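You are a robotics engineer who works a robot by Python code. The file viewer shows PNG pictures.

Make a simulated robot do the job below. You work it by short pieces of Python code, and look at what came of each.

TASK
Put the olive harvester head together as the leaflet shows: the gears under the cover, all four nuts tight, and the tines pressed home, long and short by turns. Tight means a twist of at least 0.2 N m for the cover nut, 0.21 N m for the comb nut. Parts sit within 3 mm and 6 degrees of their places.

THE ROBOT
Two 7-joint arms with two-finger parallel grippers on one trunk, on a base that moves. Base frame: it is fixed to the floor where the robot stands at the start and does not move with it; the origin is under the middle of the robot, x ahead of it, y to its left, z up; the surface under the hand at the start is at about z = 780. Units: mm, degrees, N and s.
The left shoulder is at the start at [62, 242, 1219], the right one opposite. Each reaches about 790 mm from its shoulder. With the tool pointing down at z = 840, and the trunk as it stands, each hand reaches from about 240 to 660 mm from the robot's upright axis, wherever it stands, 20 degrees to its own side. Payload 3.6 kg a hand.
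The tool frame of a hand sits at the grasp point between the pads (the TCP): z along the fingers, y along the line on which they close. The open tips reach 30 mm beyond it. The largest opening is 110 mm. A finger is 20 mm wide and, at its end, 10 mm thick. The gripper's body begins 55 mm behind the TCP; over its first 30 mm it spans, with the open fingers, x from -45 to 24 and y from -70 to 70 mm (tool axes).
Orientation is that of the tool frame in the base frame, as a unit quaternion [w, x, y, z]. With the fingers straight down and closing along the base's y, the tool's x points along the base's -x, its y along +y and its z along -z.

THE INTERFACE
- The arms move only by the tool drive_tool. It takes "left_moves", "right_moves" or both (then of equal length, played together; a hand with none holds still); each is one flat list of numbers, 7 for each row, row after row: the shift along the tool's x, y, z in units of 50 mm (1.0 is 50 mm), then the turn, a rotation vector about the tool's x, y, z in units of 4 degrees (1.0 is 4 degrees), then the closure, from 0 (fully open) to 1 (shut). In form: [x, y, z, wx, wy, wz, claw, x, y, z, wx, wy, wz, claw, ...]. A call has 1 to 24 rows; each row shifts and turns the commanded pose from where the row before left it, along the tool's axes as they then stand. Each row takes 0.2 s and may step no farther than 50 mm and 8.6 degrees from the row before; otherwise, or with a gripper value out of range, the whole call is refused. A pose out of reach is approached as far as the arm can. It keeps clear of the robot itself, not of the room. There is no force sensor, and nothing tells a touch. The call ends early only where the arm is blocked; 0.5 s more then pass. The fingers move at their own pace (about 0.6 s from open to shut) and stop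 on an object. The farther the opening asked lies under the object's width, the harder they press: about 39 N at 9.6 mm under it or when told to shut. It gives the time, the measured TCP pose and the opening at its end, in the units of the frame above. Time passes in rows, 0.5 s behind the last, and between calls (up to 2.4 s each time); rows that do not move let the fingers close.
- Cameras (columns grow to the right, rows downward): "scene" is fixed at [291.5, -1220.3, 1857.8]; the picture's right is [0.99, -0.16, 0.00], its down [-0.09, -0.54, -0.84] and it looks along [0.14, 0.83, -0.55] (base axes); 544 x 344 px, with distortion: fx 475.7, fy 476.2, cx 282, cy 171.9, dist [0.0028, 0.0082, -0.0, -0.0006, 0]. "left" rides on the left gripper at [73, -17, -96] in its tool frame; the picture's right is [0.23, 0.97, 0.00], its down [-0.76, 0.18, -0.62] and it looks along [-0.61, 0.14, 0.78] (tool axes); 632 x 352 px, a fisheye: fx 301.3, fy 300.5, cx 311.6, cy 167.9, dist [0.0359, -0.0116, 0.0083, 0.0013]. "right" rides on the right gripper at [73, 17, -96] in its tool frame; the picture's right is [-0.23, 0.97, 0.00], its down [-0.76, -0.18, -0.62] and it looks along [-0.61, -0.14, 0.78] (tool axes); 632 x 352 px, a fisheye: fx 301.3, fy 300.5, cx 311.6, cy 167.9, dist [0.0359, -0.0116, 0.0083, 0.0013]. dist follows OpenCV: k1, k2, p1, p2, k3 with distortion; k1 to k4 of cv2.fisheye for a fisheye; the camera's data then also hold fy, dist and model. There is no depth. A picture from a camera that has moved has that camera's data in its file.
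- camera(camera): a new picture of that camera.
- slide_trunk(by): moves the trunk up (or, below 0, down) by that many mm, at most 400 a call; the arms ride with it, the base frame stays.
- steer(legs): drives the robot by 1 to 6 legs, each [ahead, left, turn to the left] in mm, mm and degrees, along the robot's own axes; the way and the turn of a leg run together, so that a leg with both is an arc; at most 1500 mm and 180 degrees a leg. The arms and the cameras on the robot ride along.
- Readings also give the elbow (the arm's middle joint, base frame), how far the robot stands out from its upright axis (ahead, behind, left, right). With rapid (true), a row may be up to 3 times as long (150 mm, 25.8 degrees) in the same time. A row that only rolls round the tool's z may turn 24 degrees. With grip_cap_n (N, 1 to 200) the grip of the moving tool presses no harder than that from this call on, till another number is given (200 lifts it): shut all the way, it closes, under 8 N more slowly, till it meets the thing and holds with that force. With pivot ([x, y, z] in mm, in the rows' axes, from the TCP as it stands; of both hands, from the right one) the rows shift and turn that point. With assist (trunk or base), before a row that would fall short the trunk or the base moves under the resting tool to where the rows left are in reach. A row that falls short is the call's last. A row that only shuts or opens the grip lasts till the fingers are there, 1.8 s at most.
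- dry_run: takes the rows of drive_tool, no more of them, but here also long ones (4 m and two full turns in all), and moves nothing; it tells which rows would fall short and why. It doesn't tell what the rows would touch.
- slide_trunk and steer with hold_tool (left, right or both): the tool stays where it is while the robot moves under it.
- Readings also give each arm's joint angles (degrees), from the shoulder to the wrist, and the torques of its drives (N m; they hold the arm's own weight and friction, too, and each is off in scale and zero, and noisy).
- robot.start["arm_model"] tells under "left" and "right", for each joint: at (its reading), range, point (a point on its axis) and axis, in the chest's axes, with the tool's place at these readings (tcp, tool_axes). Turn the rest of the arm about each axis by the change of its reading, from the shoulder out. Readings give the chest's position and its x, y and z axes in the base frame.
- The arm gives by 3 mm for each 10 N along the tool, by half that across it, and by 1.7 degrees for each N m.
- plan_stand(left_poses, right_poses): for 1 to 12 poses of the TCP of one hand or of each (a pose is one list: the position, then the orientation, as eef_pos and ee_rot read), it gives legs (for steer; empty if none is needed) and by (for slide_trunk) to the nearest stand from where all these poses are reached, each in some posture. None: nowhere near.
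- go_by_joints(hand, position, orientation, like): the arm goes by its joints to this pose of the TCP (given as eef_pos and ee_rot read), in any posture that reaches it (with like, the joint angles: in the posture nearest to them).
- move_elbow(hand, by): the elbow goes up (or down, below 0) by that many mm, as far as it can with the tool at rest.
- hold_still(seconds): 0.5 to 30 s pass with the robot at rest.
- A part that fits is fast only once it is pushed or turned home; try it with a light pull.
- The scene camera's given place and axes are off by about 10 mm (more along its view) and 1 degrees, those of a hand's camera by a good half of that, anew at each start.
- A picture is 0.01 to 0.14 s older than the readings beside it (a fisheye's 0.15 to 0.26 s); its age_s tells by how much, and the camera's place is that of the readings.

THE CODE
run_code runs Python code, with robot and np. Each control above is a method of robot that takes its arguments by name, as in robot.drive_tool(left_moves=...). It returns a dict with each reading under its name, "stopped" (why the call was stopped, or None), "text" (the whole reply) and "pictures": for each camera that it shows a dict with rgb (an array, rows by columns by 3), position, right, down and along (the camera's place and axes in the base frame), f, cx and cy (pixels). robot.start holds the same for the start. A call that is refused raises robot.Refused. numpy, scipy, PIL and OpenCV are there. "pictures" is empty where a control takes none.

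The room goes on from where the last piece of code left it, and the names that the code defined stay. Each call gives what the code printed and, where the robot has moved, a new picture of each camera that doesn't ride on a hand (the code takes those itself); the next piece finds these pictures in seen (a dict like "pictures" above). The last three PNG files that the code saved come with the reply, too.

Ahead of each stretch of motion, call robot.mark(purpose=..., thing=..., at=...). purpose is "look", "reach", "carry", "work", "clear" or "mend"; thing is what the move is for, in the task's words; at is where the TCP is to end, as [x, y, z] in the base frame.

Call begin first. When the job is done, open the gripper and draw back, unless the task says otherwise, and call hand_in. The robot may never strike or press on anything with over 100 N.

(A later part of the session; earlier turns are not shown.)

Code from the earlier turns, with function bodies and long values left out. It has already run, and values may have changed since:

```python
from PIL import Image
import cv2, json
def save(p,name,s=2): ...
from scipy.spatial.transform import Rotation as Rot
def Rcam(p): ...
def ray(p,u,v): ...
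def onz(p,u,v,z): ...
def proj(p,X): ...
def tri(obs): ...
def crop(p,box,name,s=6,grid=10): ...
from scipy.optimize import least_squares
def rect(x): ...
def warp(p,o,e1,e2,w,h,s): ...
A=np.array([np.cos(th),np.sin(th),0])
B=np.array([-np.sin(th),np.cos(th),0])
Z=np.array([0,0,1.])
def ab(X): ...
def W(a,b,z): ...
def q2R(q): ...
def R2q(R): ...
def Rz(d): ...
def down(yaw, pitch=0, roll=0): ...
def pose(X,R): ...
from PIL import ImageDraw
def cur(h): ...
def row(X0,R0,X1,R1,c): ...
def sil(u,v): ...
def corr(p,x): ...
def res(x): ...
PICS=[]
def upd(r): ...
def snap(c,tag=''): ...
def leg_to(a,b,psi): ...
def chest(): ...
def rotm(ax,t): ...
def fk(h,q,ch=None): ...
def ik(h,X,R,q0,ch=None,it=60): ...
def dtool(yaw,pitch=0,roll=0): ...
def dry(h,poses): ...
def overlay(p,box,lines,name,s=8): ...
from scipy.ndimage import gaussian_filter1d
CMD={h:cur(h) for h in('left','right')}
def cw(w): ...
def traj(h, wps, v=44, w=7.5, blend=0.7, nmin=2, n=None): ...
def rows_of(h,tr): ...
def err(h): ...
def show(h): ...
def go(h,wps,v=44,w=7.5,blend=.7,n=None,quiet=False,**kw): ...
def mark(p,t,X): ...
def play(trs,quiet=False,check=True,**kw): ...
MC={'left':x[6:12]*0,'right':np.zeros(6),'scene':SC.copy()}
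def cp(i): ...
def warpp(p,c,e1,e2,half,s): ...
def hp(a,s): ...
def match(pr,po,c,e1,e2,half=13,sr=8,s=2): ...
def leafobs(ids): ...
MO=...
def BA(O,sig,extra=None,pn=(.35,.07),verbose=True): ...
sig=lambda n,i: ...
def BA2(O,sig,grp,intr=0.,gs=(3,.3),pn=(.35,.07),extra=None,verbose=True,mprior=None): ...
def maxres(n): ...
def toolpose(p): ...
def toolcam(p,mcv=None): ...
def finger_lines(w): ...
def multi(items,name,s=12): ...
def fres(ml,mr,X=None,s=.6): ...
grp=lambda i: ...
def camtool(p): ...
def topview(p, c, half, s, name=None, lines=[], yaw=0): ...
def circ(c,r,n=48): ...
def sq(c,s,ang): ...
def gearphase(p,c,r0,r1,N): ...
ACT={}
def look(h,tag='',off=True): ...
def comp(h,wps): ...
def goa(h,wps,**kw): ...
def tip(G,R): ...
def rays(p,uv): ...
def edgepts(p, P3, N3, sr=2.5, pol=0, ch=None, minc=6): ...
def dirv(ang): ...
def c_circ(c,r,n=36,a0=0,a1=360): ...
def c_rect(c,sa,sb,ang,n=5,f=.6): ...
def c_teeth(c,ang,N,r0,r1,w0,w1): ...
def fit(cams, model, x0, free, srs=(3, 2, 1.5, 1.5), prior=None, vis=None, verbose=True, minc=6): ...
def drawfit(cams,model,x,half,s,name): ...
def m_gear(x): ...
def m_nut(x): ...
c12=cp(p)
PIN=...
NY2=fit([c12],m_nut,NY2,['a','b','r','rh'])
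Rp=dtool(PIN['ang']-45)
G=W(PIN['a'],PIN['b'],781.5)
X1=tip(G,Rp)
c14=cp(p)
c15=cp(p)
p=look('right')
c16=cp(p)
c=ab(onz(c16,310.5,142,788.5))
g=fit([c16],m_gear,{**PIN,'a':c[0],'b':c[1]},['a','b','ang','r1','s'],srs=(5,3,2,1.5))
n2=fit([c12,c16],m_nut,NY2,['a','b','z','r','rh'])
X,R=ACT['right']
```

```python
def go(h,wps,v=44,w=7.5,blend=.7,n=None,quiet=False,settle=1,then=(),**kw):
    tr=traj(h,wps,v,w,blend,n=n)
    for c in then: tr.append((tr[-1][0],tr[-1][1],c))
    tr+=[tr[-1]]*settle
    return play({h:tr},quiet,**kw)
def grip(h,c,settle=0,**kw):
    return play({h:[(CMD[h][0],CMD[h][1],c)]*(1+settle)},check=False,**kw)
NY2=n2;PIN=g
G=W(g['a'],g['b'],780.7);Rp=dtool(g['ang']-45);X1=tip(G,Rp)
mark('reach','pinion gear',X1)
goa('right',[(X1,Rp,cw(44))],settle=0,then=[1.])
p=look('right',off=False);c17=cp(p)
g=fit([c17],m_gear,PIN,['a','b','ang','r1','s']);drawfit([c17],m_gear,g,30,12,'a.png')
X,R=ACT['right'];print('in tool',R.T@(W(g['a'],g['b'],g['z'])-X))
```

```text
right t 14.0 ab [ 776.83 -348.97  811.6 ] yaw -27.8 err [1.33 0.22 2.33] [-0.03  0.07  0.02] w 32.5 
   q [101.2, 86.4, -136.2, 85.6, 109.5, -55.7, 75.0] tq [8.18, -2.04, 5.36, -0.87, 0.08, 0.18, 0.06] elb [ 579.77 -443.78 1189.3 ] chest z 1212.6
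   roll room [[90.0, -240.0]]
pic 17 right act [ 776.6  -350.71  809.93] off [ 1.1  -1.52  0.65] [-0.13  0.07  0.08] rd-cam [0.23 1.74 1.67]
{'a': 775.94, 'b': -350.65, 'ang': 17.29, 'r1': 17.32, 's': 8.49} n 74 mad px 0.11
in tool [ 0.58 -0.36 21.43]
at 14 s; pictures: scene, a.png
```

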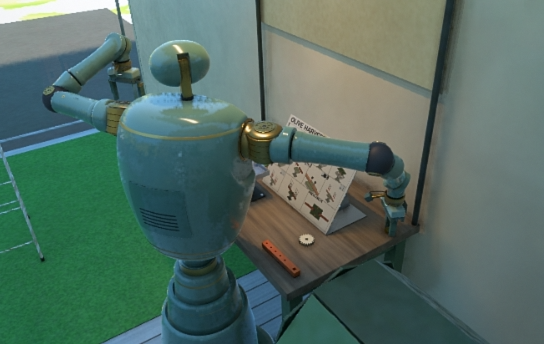

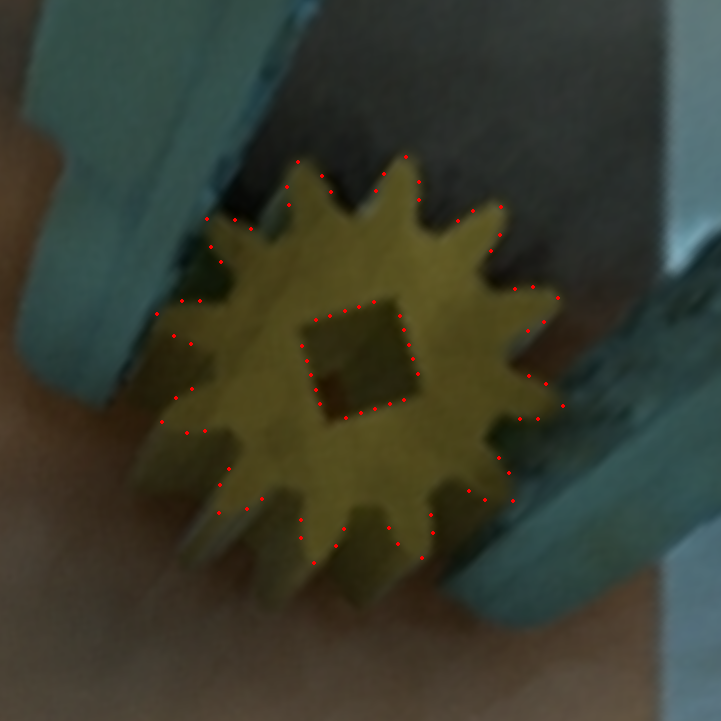

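```python
X1=W(490.4,148.8,988)
mark('carry','pinion gear',X1)
goa('right',[(W(765,-350,870),dtool(-24)),(W(620,-325,925),dtool(-8)),(W(595,-170,950),dtool(10)),(W(575,-20,1005),dtool(28)),(W(497,135,1005),dtool(43)),(X1,dtool(45),None,22)],v=46,w=8,settle=2)
p=look('right');save(p,'r.png')
```

```text
right t 18.9 ab [489.73 149.36 989.6 ] yaw 44.7 err [ 0.16 -0.17  3.03] [-0.26  0.03 -0.18] w 32.5 
   q [100.4, 16.5, -101.0, 112.1, 117.9, -95.1, 114.7] tq [18.74, -0.99, 7.01, -0.11, 0.08, 0.16, 0.15] elb [ 648.34  -85.46 1229.9 ] chest z 1220.6
   roll room [[110.0, -320.0]]
pic 18 right act [489.12 149.12 988.31] off [-0.46 -0.4   1.74] [-0.3  -0.1  -0.16] rd-cam [0.62 0.23 1.29]
at 19 s; pictures: scene, r.png
```

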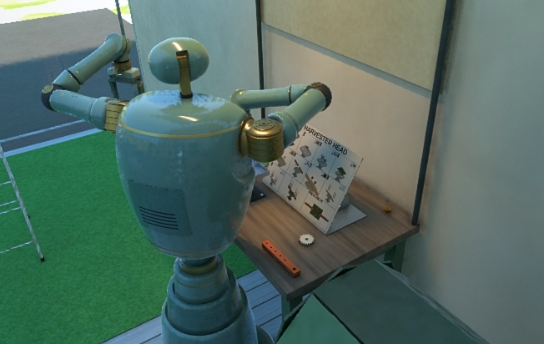

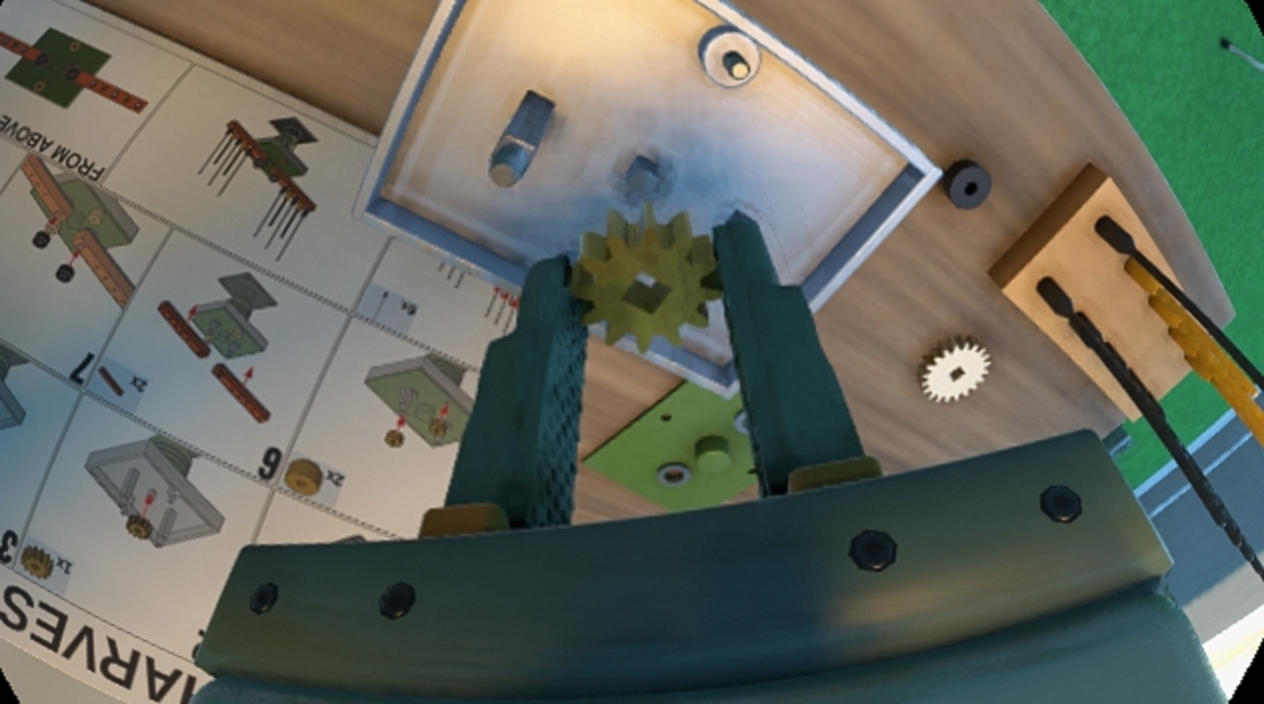

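```python
crop(PICS[18],(170,0,480,210),'a.png',5)
crop(PICS[18],(230,10,400,130),'b.png',9)
crop(PICS[7],(0,0,160,170),'c.png',6)
```

```text
at 19 s; pictures: a.png, b.png, c.png
```

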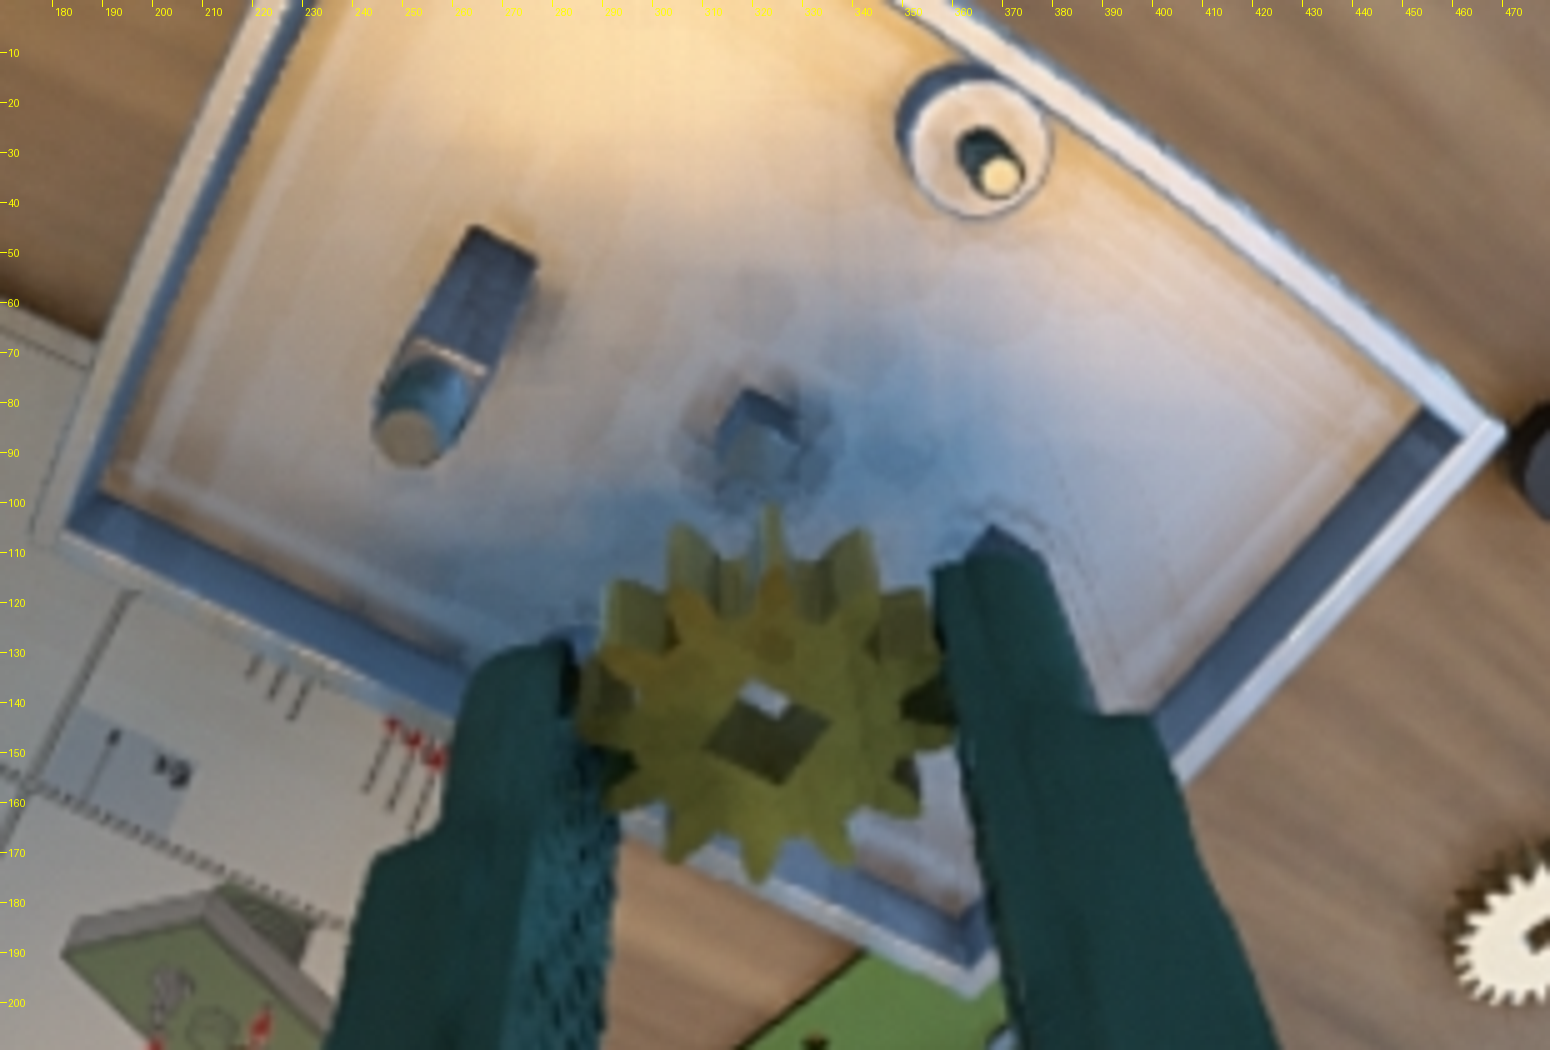

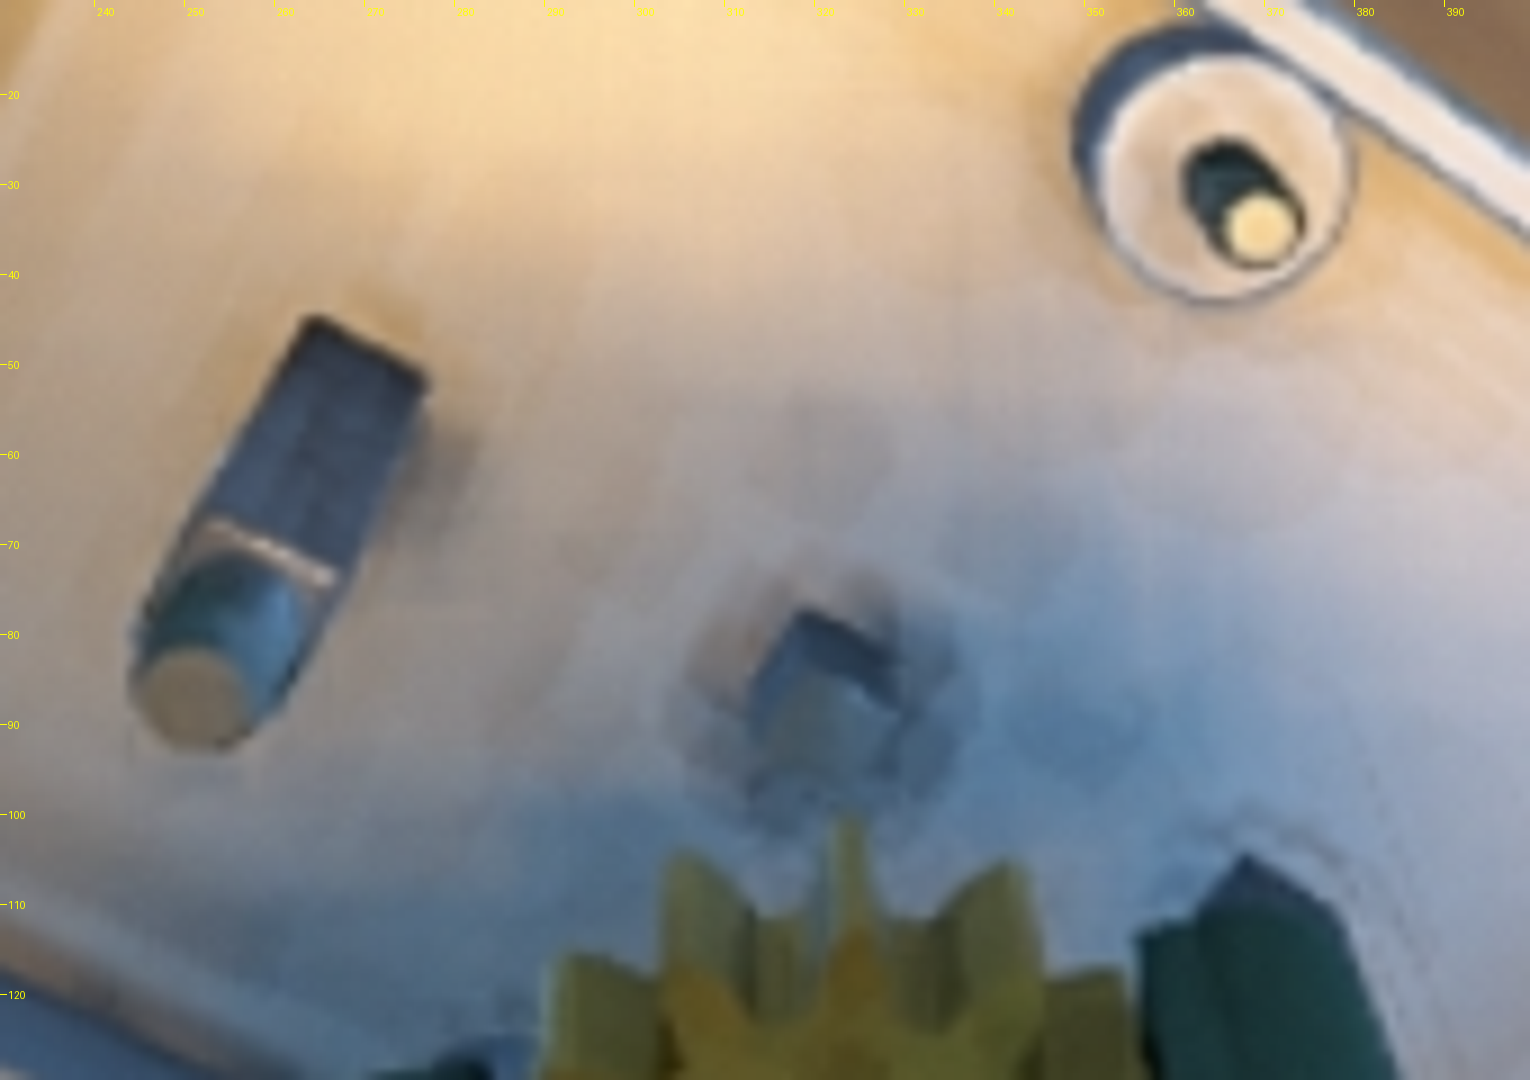

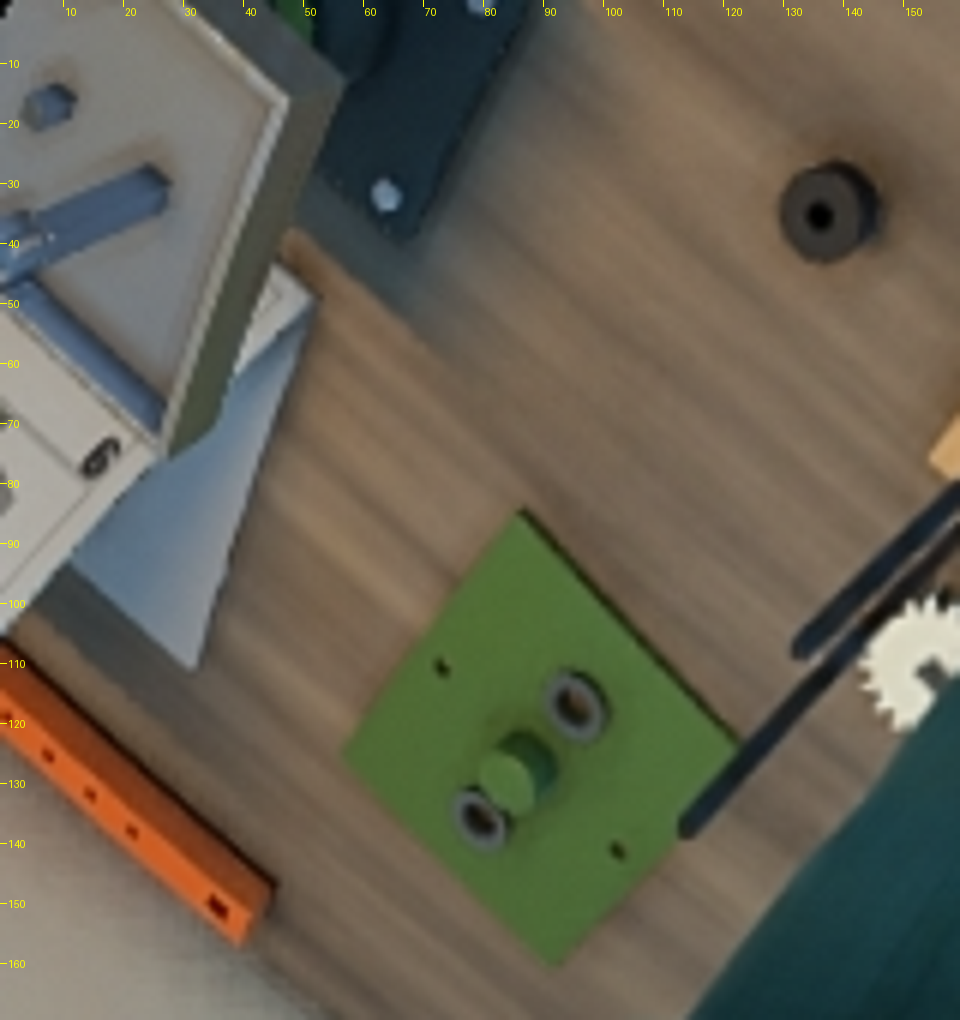

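```python
from scipy.spatial import cKDTree
TB=np.c_[A,B,Z]
def frame(x,pre=''):
    R=TB@Rz(x.get(pre+'ang',0.))@Rot.from_rotvec(np.radians([x.get(pre+'rx',0.),x.get(pre+'ry',0.),0])).as_matrix()
    return W(x[pre+'a'],x[pre+'b'],x[pre+'z']),R
class G3:
    # edges: list of (P,T) in local coords ; occ: primitives in local coords
    def __init__(s,eye): s.E=[];s.O=[];s.eye=eye
    def seg(s,p,q,n,f=.85):
        p=np.array(p,float);q=np.array(q,float);t=.5+np.linspace(-f,f,n)/2;s.E.append((p+t[:,None]*(q-p),np.tile((q-p)/np.linalg.norm(q-p),(n,1))))
    def rect(s,c,u,v,n,nv=None,f=.85):
        c=np.array(c,float);P_=[c+[u,v,0],c+[-u,v,0],c+[-u,-v,0],c+[u,-v,0]]
        for k in range(4): s.seg(P_[k],P_[(k+1)%4],n if k%2==0 else (nv or n),f)
    def ring(s,c,r,n=24):
        t=np.linspace(0,2*np.pi,n,endpoint=False);s.E.append((np.array(c,float)+r*np.c_[np.cos(t),np.sin(t),0*t],np.c_[-np.sin(t),np.cos(t),0*t]))
    def sil(s,c,r,z0,z1,n=4):
        d=s.eye[:2]-np.array(c[:2]);D=np.linalg.norm(d);a0=np.arctan2(d[1],d[0]);al=np.arccos(min(r/D,1))
        for sg in(1,-1):
            p=np.array(c[:2])+r*np.array([np.cos(a0+sg*al),np.sin(a0+sg*al)]);s.seg([*p,z0],[*p,z1],n,.75)
    def post(s,c,u,v,z0,z1,n=4,nz=6,top=True,bot=True):
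        if bot:s.rect([*c,z0],u,v,n,f=.6)
        if top:s.rect([*c,z1],u,v,n,f=.6)
        for i in(1,-1):
            for j in(1,-1): s.seg([c[0]+i*u,c[1]+j*v,z0],[c[0]+i*u,c[1]+j*v,z1],nz,.75)
        s.box(c,u,v,z0,z1)
    def box(s,c,u,v,z0,z1,m=-.15): s.O.append(('b',np.array([c[0]-u-m,c[1]-v-m,z0-m]),np.array([c[0]+u+m,c[1]+v+m,z1+m])))
    def cyl(s,c,r,z0,z1,m=-.15): s.O.append(('c',np.array(c[:2],float),r+m,z0-m,z1+m))
def blocked(O,eye,Pt):
    D=eye-Pt;out=np.zeros(len(Pt),bool);D=np.where(np.abs(D)<1e-9,1e-9,D)
    for o in O:
        if o[0]=='b':
            t1=(o[1]-Pt)/D;t2=(o[2]-Pt)/D;lo=np.minimum(t1,t2).max(1);hi=np.maximum(t1,t2).min(1)
        else:
            q=Pt[:,:2]-o[1];a=(D[:,:2]**2).sum(1);b=(q*D[:,:2]).sum(1);c=(q*q).sum(1)-o[2]**2;ds=b*b-a*c;sq_=np.sqrt(np.maximum(ds,0))
            t1=(o[3]-Pt[:,2])/D[:,2];t2=(o[4]-Pt[:,2])/D[:,2]
            lo=np.maximum((-b-sq_)/a,np.minimum(t1,t2));hi=np.where(ds>0,np.minimum((-b+sq_)/a,np.maximum(t1,t2)),-1)
        out|=(hi>lo)&(hi>0)&(lo<1)
    return out
HELD={'left':[],'right':[]}
def gripocc(p):
    g=G3(None);w=p['w']/2
    for s in(1,-1): g.box((0,s*(w+5)),10,5,10,30,2);g.box((0,s*(w+9)),12,9,-60,16,2)
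    g.box((0,0),26,74,-100,-41,1)
    return g.O+p.get('held',[])
def m_house(x,eye):
    g=G3(eye);U,V,tw,hf=x['U'],x['V'],x['tw'],x['hf']  # local z=0: floor
    g.rect([0,0,hf],U,V,24,32,.95);g.rect([0,0,hf],U-tw,V-tw,24,32,.95);g.rect([0,0,0],U-tw,V-tw,24,32,.95)
    for s in(1,-1):
        g.box((s*(U-tw/2),0),tw/2,V,-5,hf);g.box((0,s*(V-tw/2)),U,tw/2,-5,hf)
        c=(0,s*x['ds']);g.post(c,x['ss']/2,x['ss']/2,0,x['hq'],4,8,top=False);g.ring([*c,x['ht']],x['rt2'],16);g.sil(c,x['rt'],x['hq']+3,x['ht']-2,3);g.cyl(c,x['rt2'],x['hq'],x['ht'])
        c=(s*x['db'],0);g.ring([*c,0],x['rb']);g.ring([*c,x['hb']],x['rb']);g.cyl(c,x['rb'],0,x['hb']);g.ring([*c,x['hb']],x['rs'],12);g.sil(c,x['rs'],x['hb']+1,x['hs']-1,4);g.ring([*c,x['hs']],x['rs2'],12);g.cyl(c,x['rs2'],x['hb'],x['hs'])
    g.post((0,0),x['sm']/2,x['sm']/2,0,x['hm'],4,3,top=False)
    g.box((0,0),U,V,-8,0)
    for o in x.get('occ',[]): g.O.append(o)
    return g
def evalm(model,x,p,pre=''):
    o,R=frame(x,pre);eye=R.T@(np.array(p['position'])-o);g=model(x,eye)
    Pl=np.concatenate([e[0] for e in g.E]);Tl=np.concatenate([e[1] for e in g.E]);idx=np.concatenate([[k]*len(e[0]) for k,e in enumerate(g.E)])
    return Pl@R.T+o,Tl@R.T,idx,g,Pl,eye
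def assoc(model,x,p,sr,pre='',minc=10,sep=2.5,isheld=False):
    Pw,Tw,idx,g,Pl,eye=evalm(model,x,p,pre);ok=~blocked(g.O,eye,Pl)
    if p['cam']!='scene':
        tc=toolcam(p);Pt=((Pw-p['position'])@Rcam(p))@Rcam(tc).T+tc['position'];ok&=~blocked(gripocc({**p,'held':[]} if isheld else p),np.array(tc['position']),Pt)
    uv=proj(p,Pw);t=proj(p,Pw+.1*Tw)-uv;t/=np.maximum(np.linalg.norm(t,axis=1),1e-9)[:,None];n=np.c_[t[:,1],-t[:,0]]
    ok&=(uv[:,0]>4)&(uv[:,1]>4)&(uv[:,0]<p['rgb'].shape[1]-5)&(uv[:,1]<p['rgb'].shape[0]-5)&(np.hypot(uv[:,0]-316,uv[:,1]-176)<345)
    vis=ok.copy();I=np.where(vis)[0]
    if sep and len(I):
        d=uv[I][None]-uv[I][:,None];dn=np.abs((d*n[I][:,None]).sum(2));dt=np.abs((d*t[I][:,None]).sum(2));par=np.abs(t[I]@t[I].T)>.9
        ok[I]&=~((dn<sep)&(dt<np.where(par,7,1.5))&(idx[I][None]!=idx[I][:,None])).any(1)
    s=np.arange(-sr-1,sr+1.01,.25);img=p['rgb'].astype(np.float32);v=0
    for dt in(-1,0,1):
        q=(uv[:,None]+s[None,:,None]*n[:,None]+dt*t[:,None]).astype(np.float32);v=v+cv2.remap(img,q[...,0],q[...,1],cv2.INTER_CUBIC)/3
    gr=gaussian_filter1d(np.linalg.norm(v[:,8:]-v[:,:-8],axis=2),1.5,axis=1);ss=s[4:-4];j=gr.argmax(1);ok&=(j>0)&(j<len(ss)-1)&(gr.max(1)>minc);j=np.clip(j,1,len(ss)-2);r=np.arange(len(j))
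    den=gr[r,j-1]-2*gr[r,j]+gr[r,j+1];d=ss[j]+.125*(gr[r,j-1]-gr[r,j+1])/np.where(np.abs(den)<1e-6,-1e-6,den)
    return ok,(uv+d[:,None]*n)[ok],n[ok],vis,uv
def fit3(cams,model,x0,free,srs=(3,2,1.5),prior={},verbose=True,isheld=False,minc=10,sep=2.5):
    x=dict(x0)
    for sr in srs:
        M=[assoc(model,x,p,sr,isheld=isheld,minc=minc,sep=sep) for p in cams]
        def res(v):
            y={**x,**dict(zip(free,v))}
            r=[((proj(p,evalm(model,y,p)[0][m[0]])-m[1])*m[2]).sum(1)/.3 for p,m in zip(cams,M) if m[0].any()]
            return np.concatenate(r+[np.array([(y[k]-x0.get(k,0))/s for k,s in prior.items()])])
        o=least_squares(res,[x.get(k,0.) for k in free],loss='cauchy',x_scale='jac');x.update(zip(free,map(float,o.x)))
    if verbose:
        sd=np.sqrt(np.diag(np.linalg.pinv(o.jac.T@o.jac)))
        print(' '.join(f'{k}={x[k]:.2f}({s:.2f})' for k,s in zip(free,sd)),'n',len(o.fun),'mad %.2f'%(np.median(np.abs(o.fun))*.3))
    return x
def draw3(p,model,x,name,box=None,s=None,isheld=False,extra=[],sep=2.5):
    ok,e,n,vis,uv=assoc(model,x,p,1.5,isheld=isheld,sep=sep)
    if box is None:
        lo=np.maximum(uv[vis].min(0)-12,0);hi=np.minimum(uv[vis].max(0)+12,[632,352]);box=(int(lo[0]),int(lo[1]),int(hi[0]),int(hi[1]))
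    s=s or int(min(1400/(box[2]-box[0]),1000/(box[3]-box[1]),14))
    overlay(p,box,extra,name,s);im=Image.open(name);d=ImageDraw.Draw(im)
    for q,o_ in zip((uv[vis]+.5-box[:2])*s,ok[vis]): d.ellipse([q[0]-1.6,q[1]-1.6,q[0]+1.6,q[1]+1.6],fill='red' if o_ else 'magenta')
    im.save(name)
g=G3(None);g.cyl((.6,-.4),17.5,21.4,31.6,1.5);PICS[18]['held']=g.O
H0=dict(a=490.2,b=148.6,z=888,ang=0.,U=60,V=80,tw=3,hf=14,ds=40,ss=10,hq=42,ht=56.5,rt=4,rt2=3.3,db=47.5,rb=8,hb=14,rs=2.6,rs2=2.2,hs=28,sm=8,hm=11.5)
for i in (18,5,1): draw3(cp(i),m_house,H0,f'h{i}.png')
```

```text
at 19 s; pictures: h18.png, h5.png, h1.png
```

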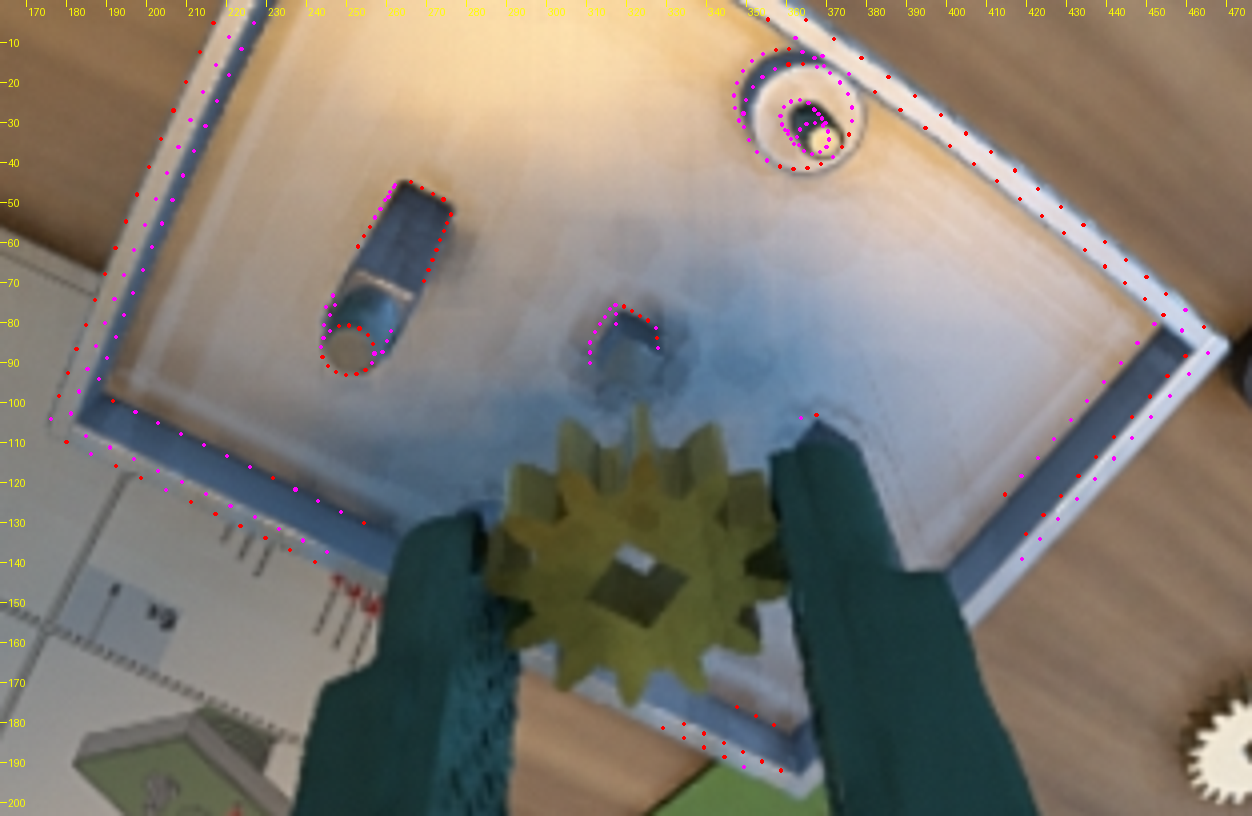

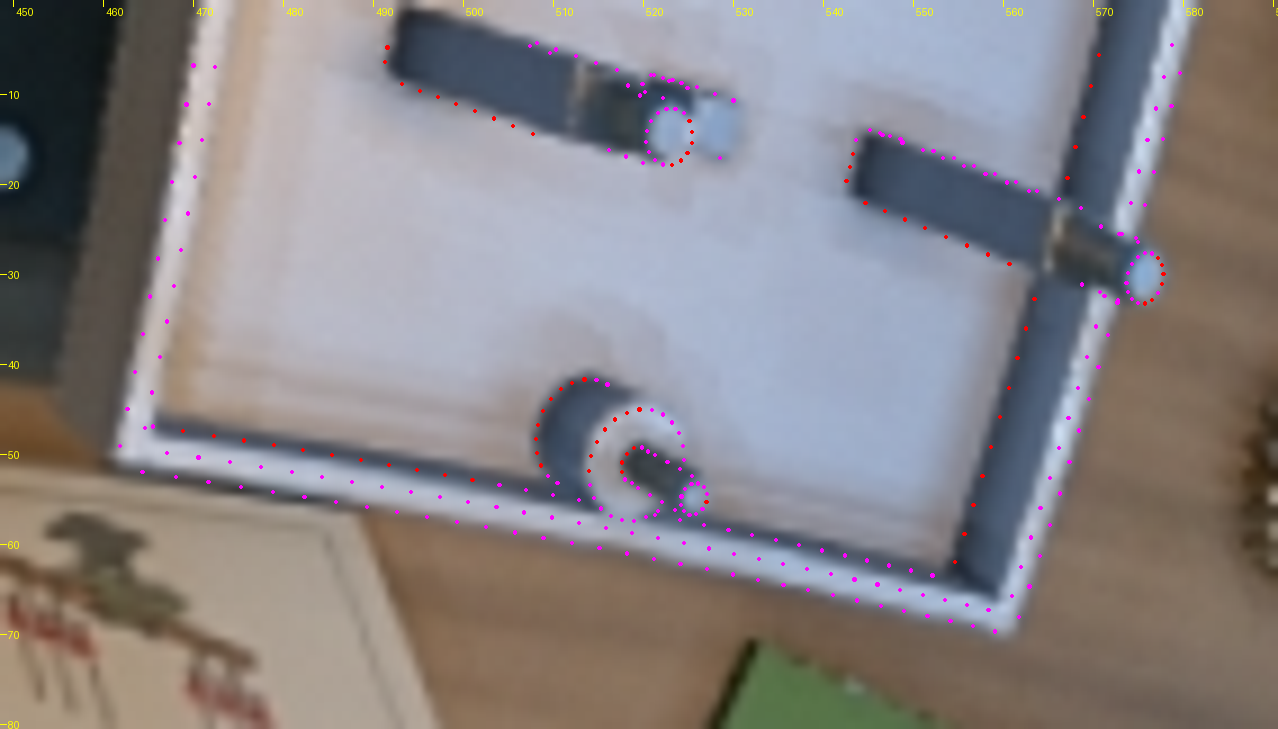

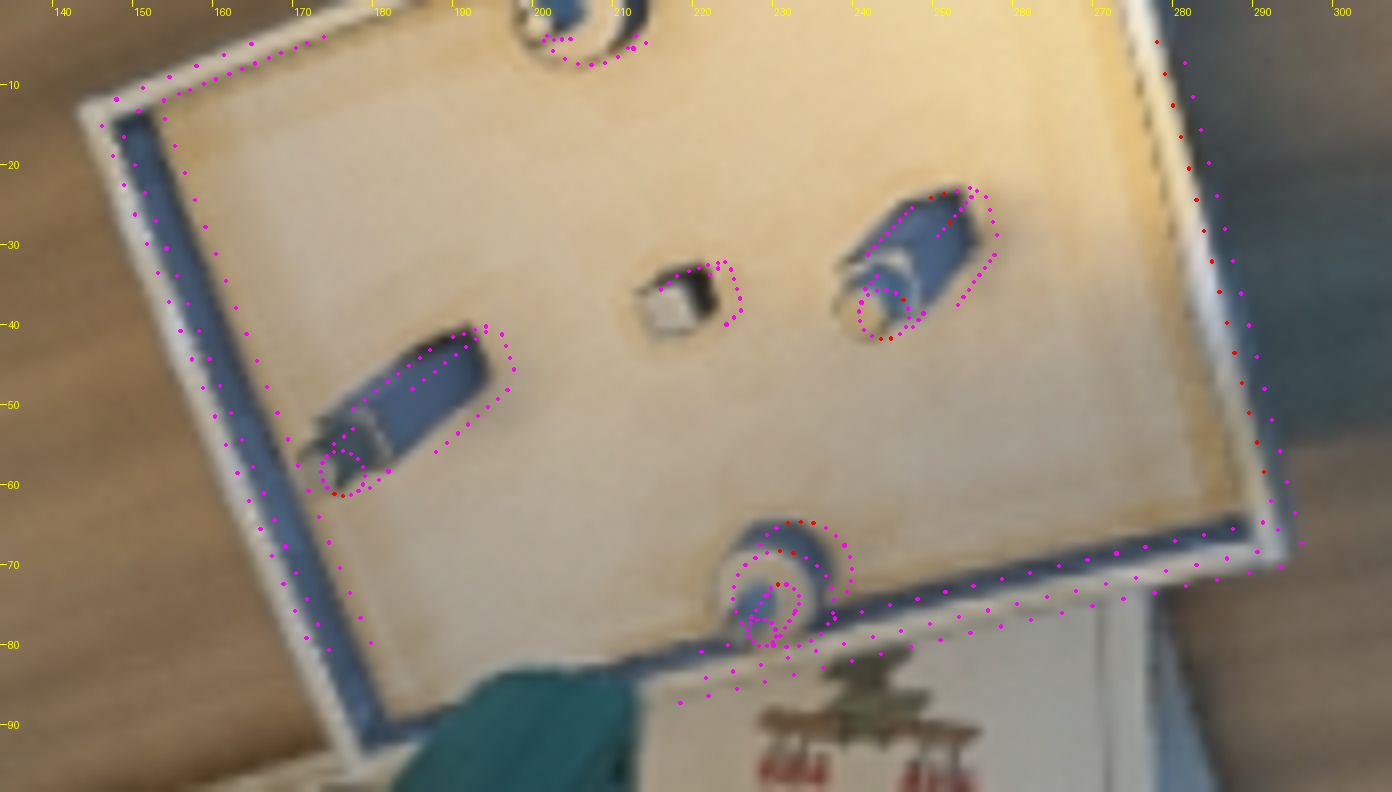

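```python
import time
from scipy.optimize._numdiff import approx_derivative
MO.pop('pin');MO.pop('nuty2')
for n,o_ in MO.items():
    if 3 in o_: u,v=o_.pop(3);o_[7]=(u-1.05,v+.05)
MO['nuty2']={11:tuple(proj(c12,W(NY2['a'],NY2['b'],NY2['z']))),16:tuple(proj(c16,W(NY2['a'],NY2['b'],NY2['z'])))}
MO['gear2'][18]=(478.2,186.6);MO['cvB'][18]=(336.7,236.8);MO['cvR'][18]=(332.7,208.6);MO['nutk2'][18]=(485.3,94);MO['hc4'][18]=(470.5,85.8);MO['hc3'][18]=(364.7,198.8);MO['shR'][18]=(251.3,87.2);MO['stF'][18]=(369.5,34.8)
LFO=leafobs([5,4,2,1,18]);print({i:sum(i in o for o in LFO.values()) for i in (1,2,4,5,18)})
STALE={4}
def BA3(O,grp,H,hfree,hids,pn=(.4,.07),gs=(4,.5),hprior={},rounds=(2.5,1.5),CP0=None,intr=0.,models=None):
    ids=sorted({i for o in O.values() for i in o}|set(hids));nm=list(O);cams=['scene','left','right'];G=max(grp(i) for i in ids)+1
    pts=np.array([tri([(cp(i),*uv) for i,uv in O[n].items()])[0] for n in nm])
    o1=18+6*len(ids);o2=o1+3*G;o3=o2+8;off=o3+len(hfree)
    x=np.r_[np.concatenate([MC[c] for c in cams]),np.zeros(o3-18),[H[k] for k in hfree],pts.ravel()]
    by={i:([k for k,n in enumerate(nm) if i in O[n]]) for i in ids}
    UV={i:np.array([O[nm[k]][i] for k in by[i]]).reshape(-1,2) for i in ids};SG={i:np.array([sig(nm[k],i) for k in by[i]])[:,None] for i in ids}
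    def mk(x,j,i):
        c=cams.index(PICS[i]['cam']);p=corr(PICS[i],x[6*c:6*c+6]+x[18+6*j:24+6*j])
        if c:
            g=x[o1+3*grp(i):o1+3*grp(i)+3];Rg=rotm(Z,np.radians(g[2]));pv=W(490,148,0);p['position']=pv+Rg@(p['position']-pv)+[g[0],g[1],0]
            for k in('right','down','along'):p[k]=Rg@p[k]
            t=x[o2+4*(c-1):o2+4*c];p['f']+=t[0];p['fy']+=t[0];p['cx']+=t[1];p['cy']+=t[2];p['dist']=p['dist']+[t[3]*.005,0,0,0]
        return p
    psig=np.concatenate([([3]*3+[.5]*3) if i in STALE else [pn[0]]*3+[pn[1]]*3 for i in ids])
    gsig=np.tile([gs[0],gs[0],gs[1]],G).astype(float);gsig[:3]=1e-2
    M={}
    for sr in (0,)+tuple(rounds):
        Hx={**H,**dict(zip(hfree,x[o3:off]))};C={i:mk(x,j,i) for j,i in enumerate(ids)}
        if sr: M={i:assoc(m_house,Hx,C[i],sr,sep=2.) for i in hids}
        cache={}
        def res(x):
            X=x[off:].reshape(-1,3);r=[];key=x[o3:off].tobytes()
            if key not in cache:
                if len(cache)>50:cache.clear()
                Hy={**H,**dict(zip(hfree,x[o3:off]))};cache[key]={i:evalm(m_house,Hy,C[i])[0][M[i][0]] for i in M}
            for j,i in enumerate(ids):
                p=mk(x,j,i)
                if by[i]:r.append(((proj(p,X[by[i]])-UV[i])/SG[i]).ravel())
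                if i in M and M[i][0].any(): r.append(((proj(p,cache[key][i])-M[i][1])*M[i][2]).sum(1)/.45)
            r+=[x[:6]/[10,10,20,1,1,1],x[6:18]/np.tile([4,4,4,.5,.5,.5],2),x[18:o1]/psig,x[o1:o2]/gsig,x[o2:o3]/max(intr,1e-2),np.array([(x[o3+k]-H[n])/hprior.get(n,5) for k,n in enumerate(hfree)]),fres(x[6:12],x[12:18])]
            return np.concatenate(r)
        for it in range(5):
            r0=res(x);J=np.zeros((len(r0),len(x)))
            for k in range(off): d=x.copy();d[k]+=1e-4;J[:,k]=(res(d)-r0)/1e-4
            own=np.concatenate([np.r_[np.repeat(by[i],2),-np.ones(M[i][0].sum() if i in M else 0)] for i in ids]).astype(int);I=np.where(own>=0)[0]
            for k in range(3): d=x.copy();d[off+k::3]+=1e-4;J[I,off+3*own[I]+k]=((res(d)-r0)/1e-4)[I]
            wt=np.ones(len(r0));wt[:len(own)]=1/(1+(r0[:len(own)]/(1.5 if sr else 4))**2)
            N=J.T@(J*wt[:,None]);x=x-np.linalg.solve(N+1e-6*np.eye(len(x)),J.T@(wt*r0))
    sd=np.sqrt(np.diag(np.linalg.inv(N+1e-6*np.eye(len(x)))));r0=res(x)
    print('cost',(wt*r0**2).sum(),len(r0));print(np.c_[x[:18].reshape(3,6),sd[:18].reshape(3,6)]);print('grp',x[o1+3:o2],'intr',x[o2:o3],'fing',np.abs(fres(x[6:12],x[12:18],s=1)).mean())
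    for j,i in enumerate(ids): print(i,x[18+6*j:24+6*j],M[i][0].sum() if i in M else '')
    print(' '.join(f'{n}={x[o3+k]:.2f}({sd[o3+k]:.2f})' for k,n in enumerate(hfree)))
    return {c:x[6*k:6*k+6] for k,c in enumerate(cams)},dict(zip(nm,x[off:].reshape(-1,3))),{i:mk(x,j,i) for j,i in enumerate(ids)},{**H,**dict(zip(hfree,map(float,x[o3:off])))}
grp=lambda i:{1:1,2:1}.get(i,0)
t0=time.time()
m3,P3,CP,H1=BA3({**MO,**LFO},grp,H0,list(H0),[1,2,4,5,7,18],rounds=(2.5,1.5,1.5));print(time.time()-t0)
draw3(CP[18],m_house,H1,'h18.png',sep=2);draw3(CP[4],m_house,H1,'h4.png',sep=2);draw3(CP[2],m_house,H1,'h1.png',sep=2)
```

```text
{1: 35, 2: 65, 4: 124, 5: 133, 18: 74}
cost 465.6377441002342 2382
[[ -1.06   2.41 -10.     0.85  -0.62   0.99   8.24   8.7   11.85   0.28
    0.27   0.41]
 [ -5.07   2.71  -2.18   0.25  -0.11   0.16   0.27   0.28   0.38   0.09
    0.08   0.06]
 [ -4.26  -3.61   3.32   0.65  -0.5   -0.09   0.19   0.2    0.33   0.07
    0.06   0.06]]
grp [-0.47  2.51 -0.  ] intr [ 0. -0.  0. -0. -0. -0. -0. -0.] fing 0.5990524108391342
0 [-0.  0. -0.  0. -0.  0.] 
1 [-0.28 -0.07  0.34 -0.03  0.03 -0.04] 212
2 [ 0.2   0.12 -0.6  -0.06  0.01  0.01] 230
4 [-0.41 -0.5  -0.89  0.06 -0.58  0.46] 310
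5 [ 0.07  0.19 -0.4   0.01  0.09  0.11] 192
7 [ 0.13 -0.28 -0.29  0.07 -0.04  0.05] 54
11 [-0.01  0.03  0.02 -0.   -0.    0.  ] 
16 [ 0.01 -0.03 -0.01  0.    0.   -0.  ] 
18 [-0.14 -0.08  0.87  0.06 -0.09 -0.1 ] 220
a=489.43(0.40) b=148.73(0.35) z=890.30(0.52) ang=-0.16(0.08) U=59.51(0.09) V=79.69(0.10) tw=4.06(0.04) hf=13.40(0.09) ds=40.08(0.07) ss=9.39(0.07) hq=41.99(5.00) ht=56.78(0.18) rt=4.59(0.23) rt2=2.95(0.05) db=47.08(0.09) rb=7.96(0.05) hb=13.36(0.19) rs=2.20(0.12) rs2=1.85(0.10) hs=28.11(0.36) sm=7.53(0.13) hm=11.56(5.00)
9.38354206085205
at 19 s; pictures: h18.png, h4.png, h1.png
```

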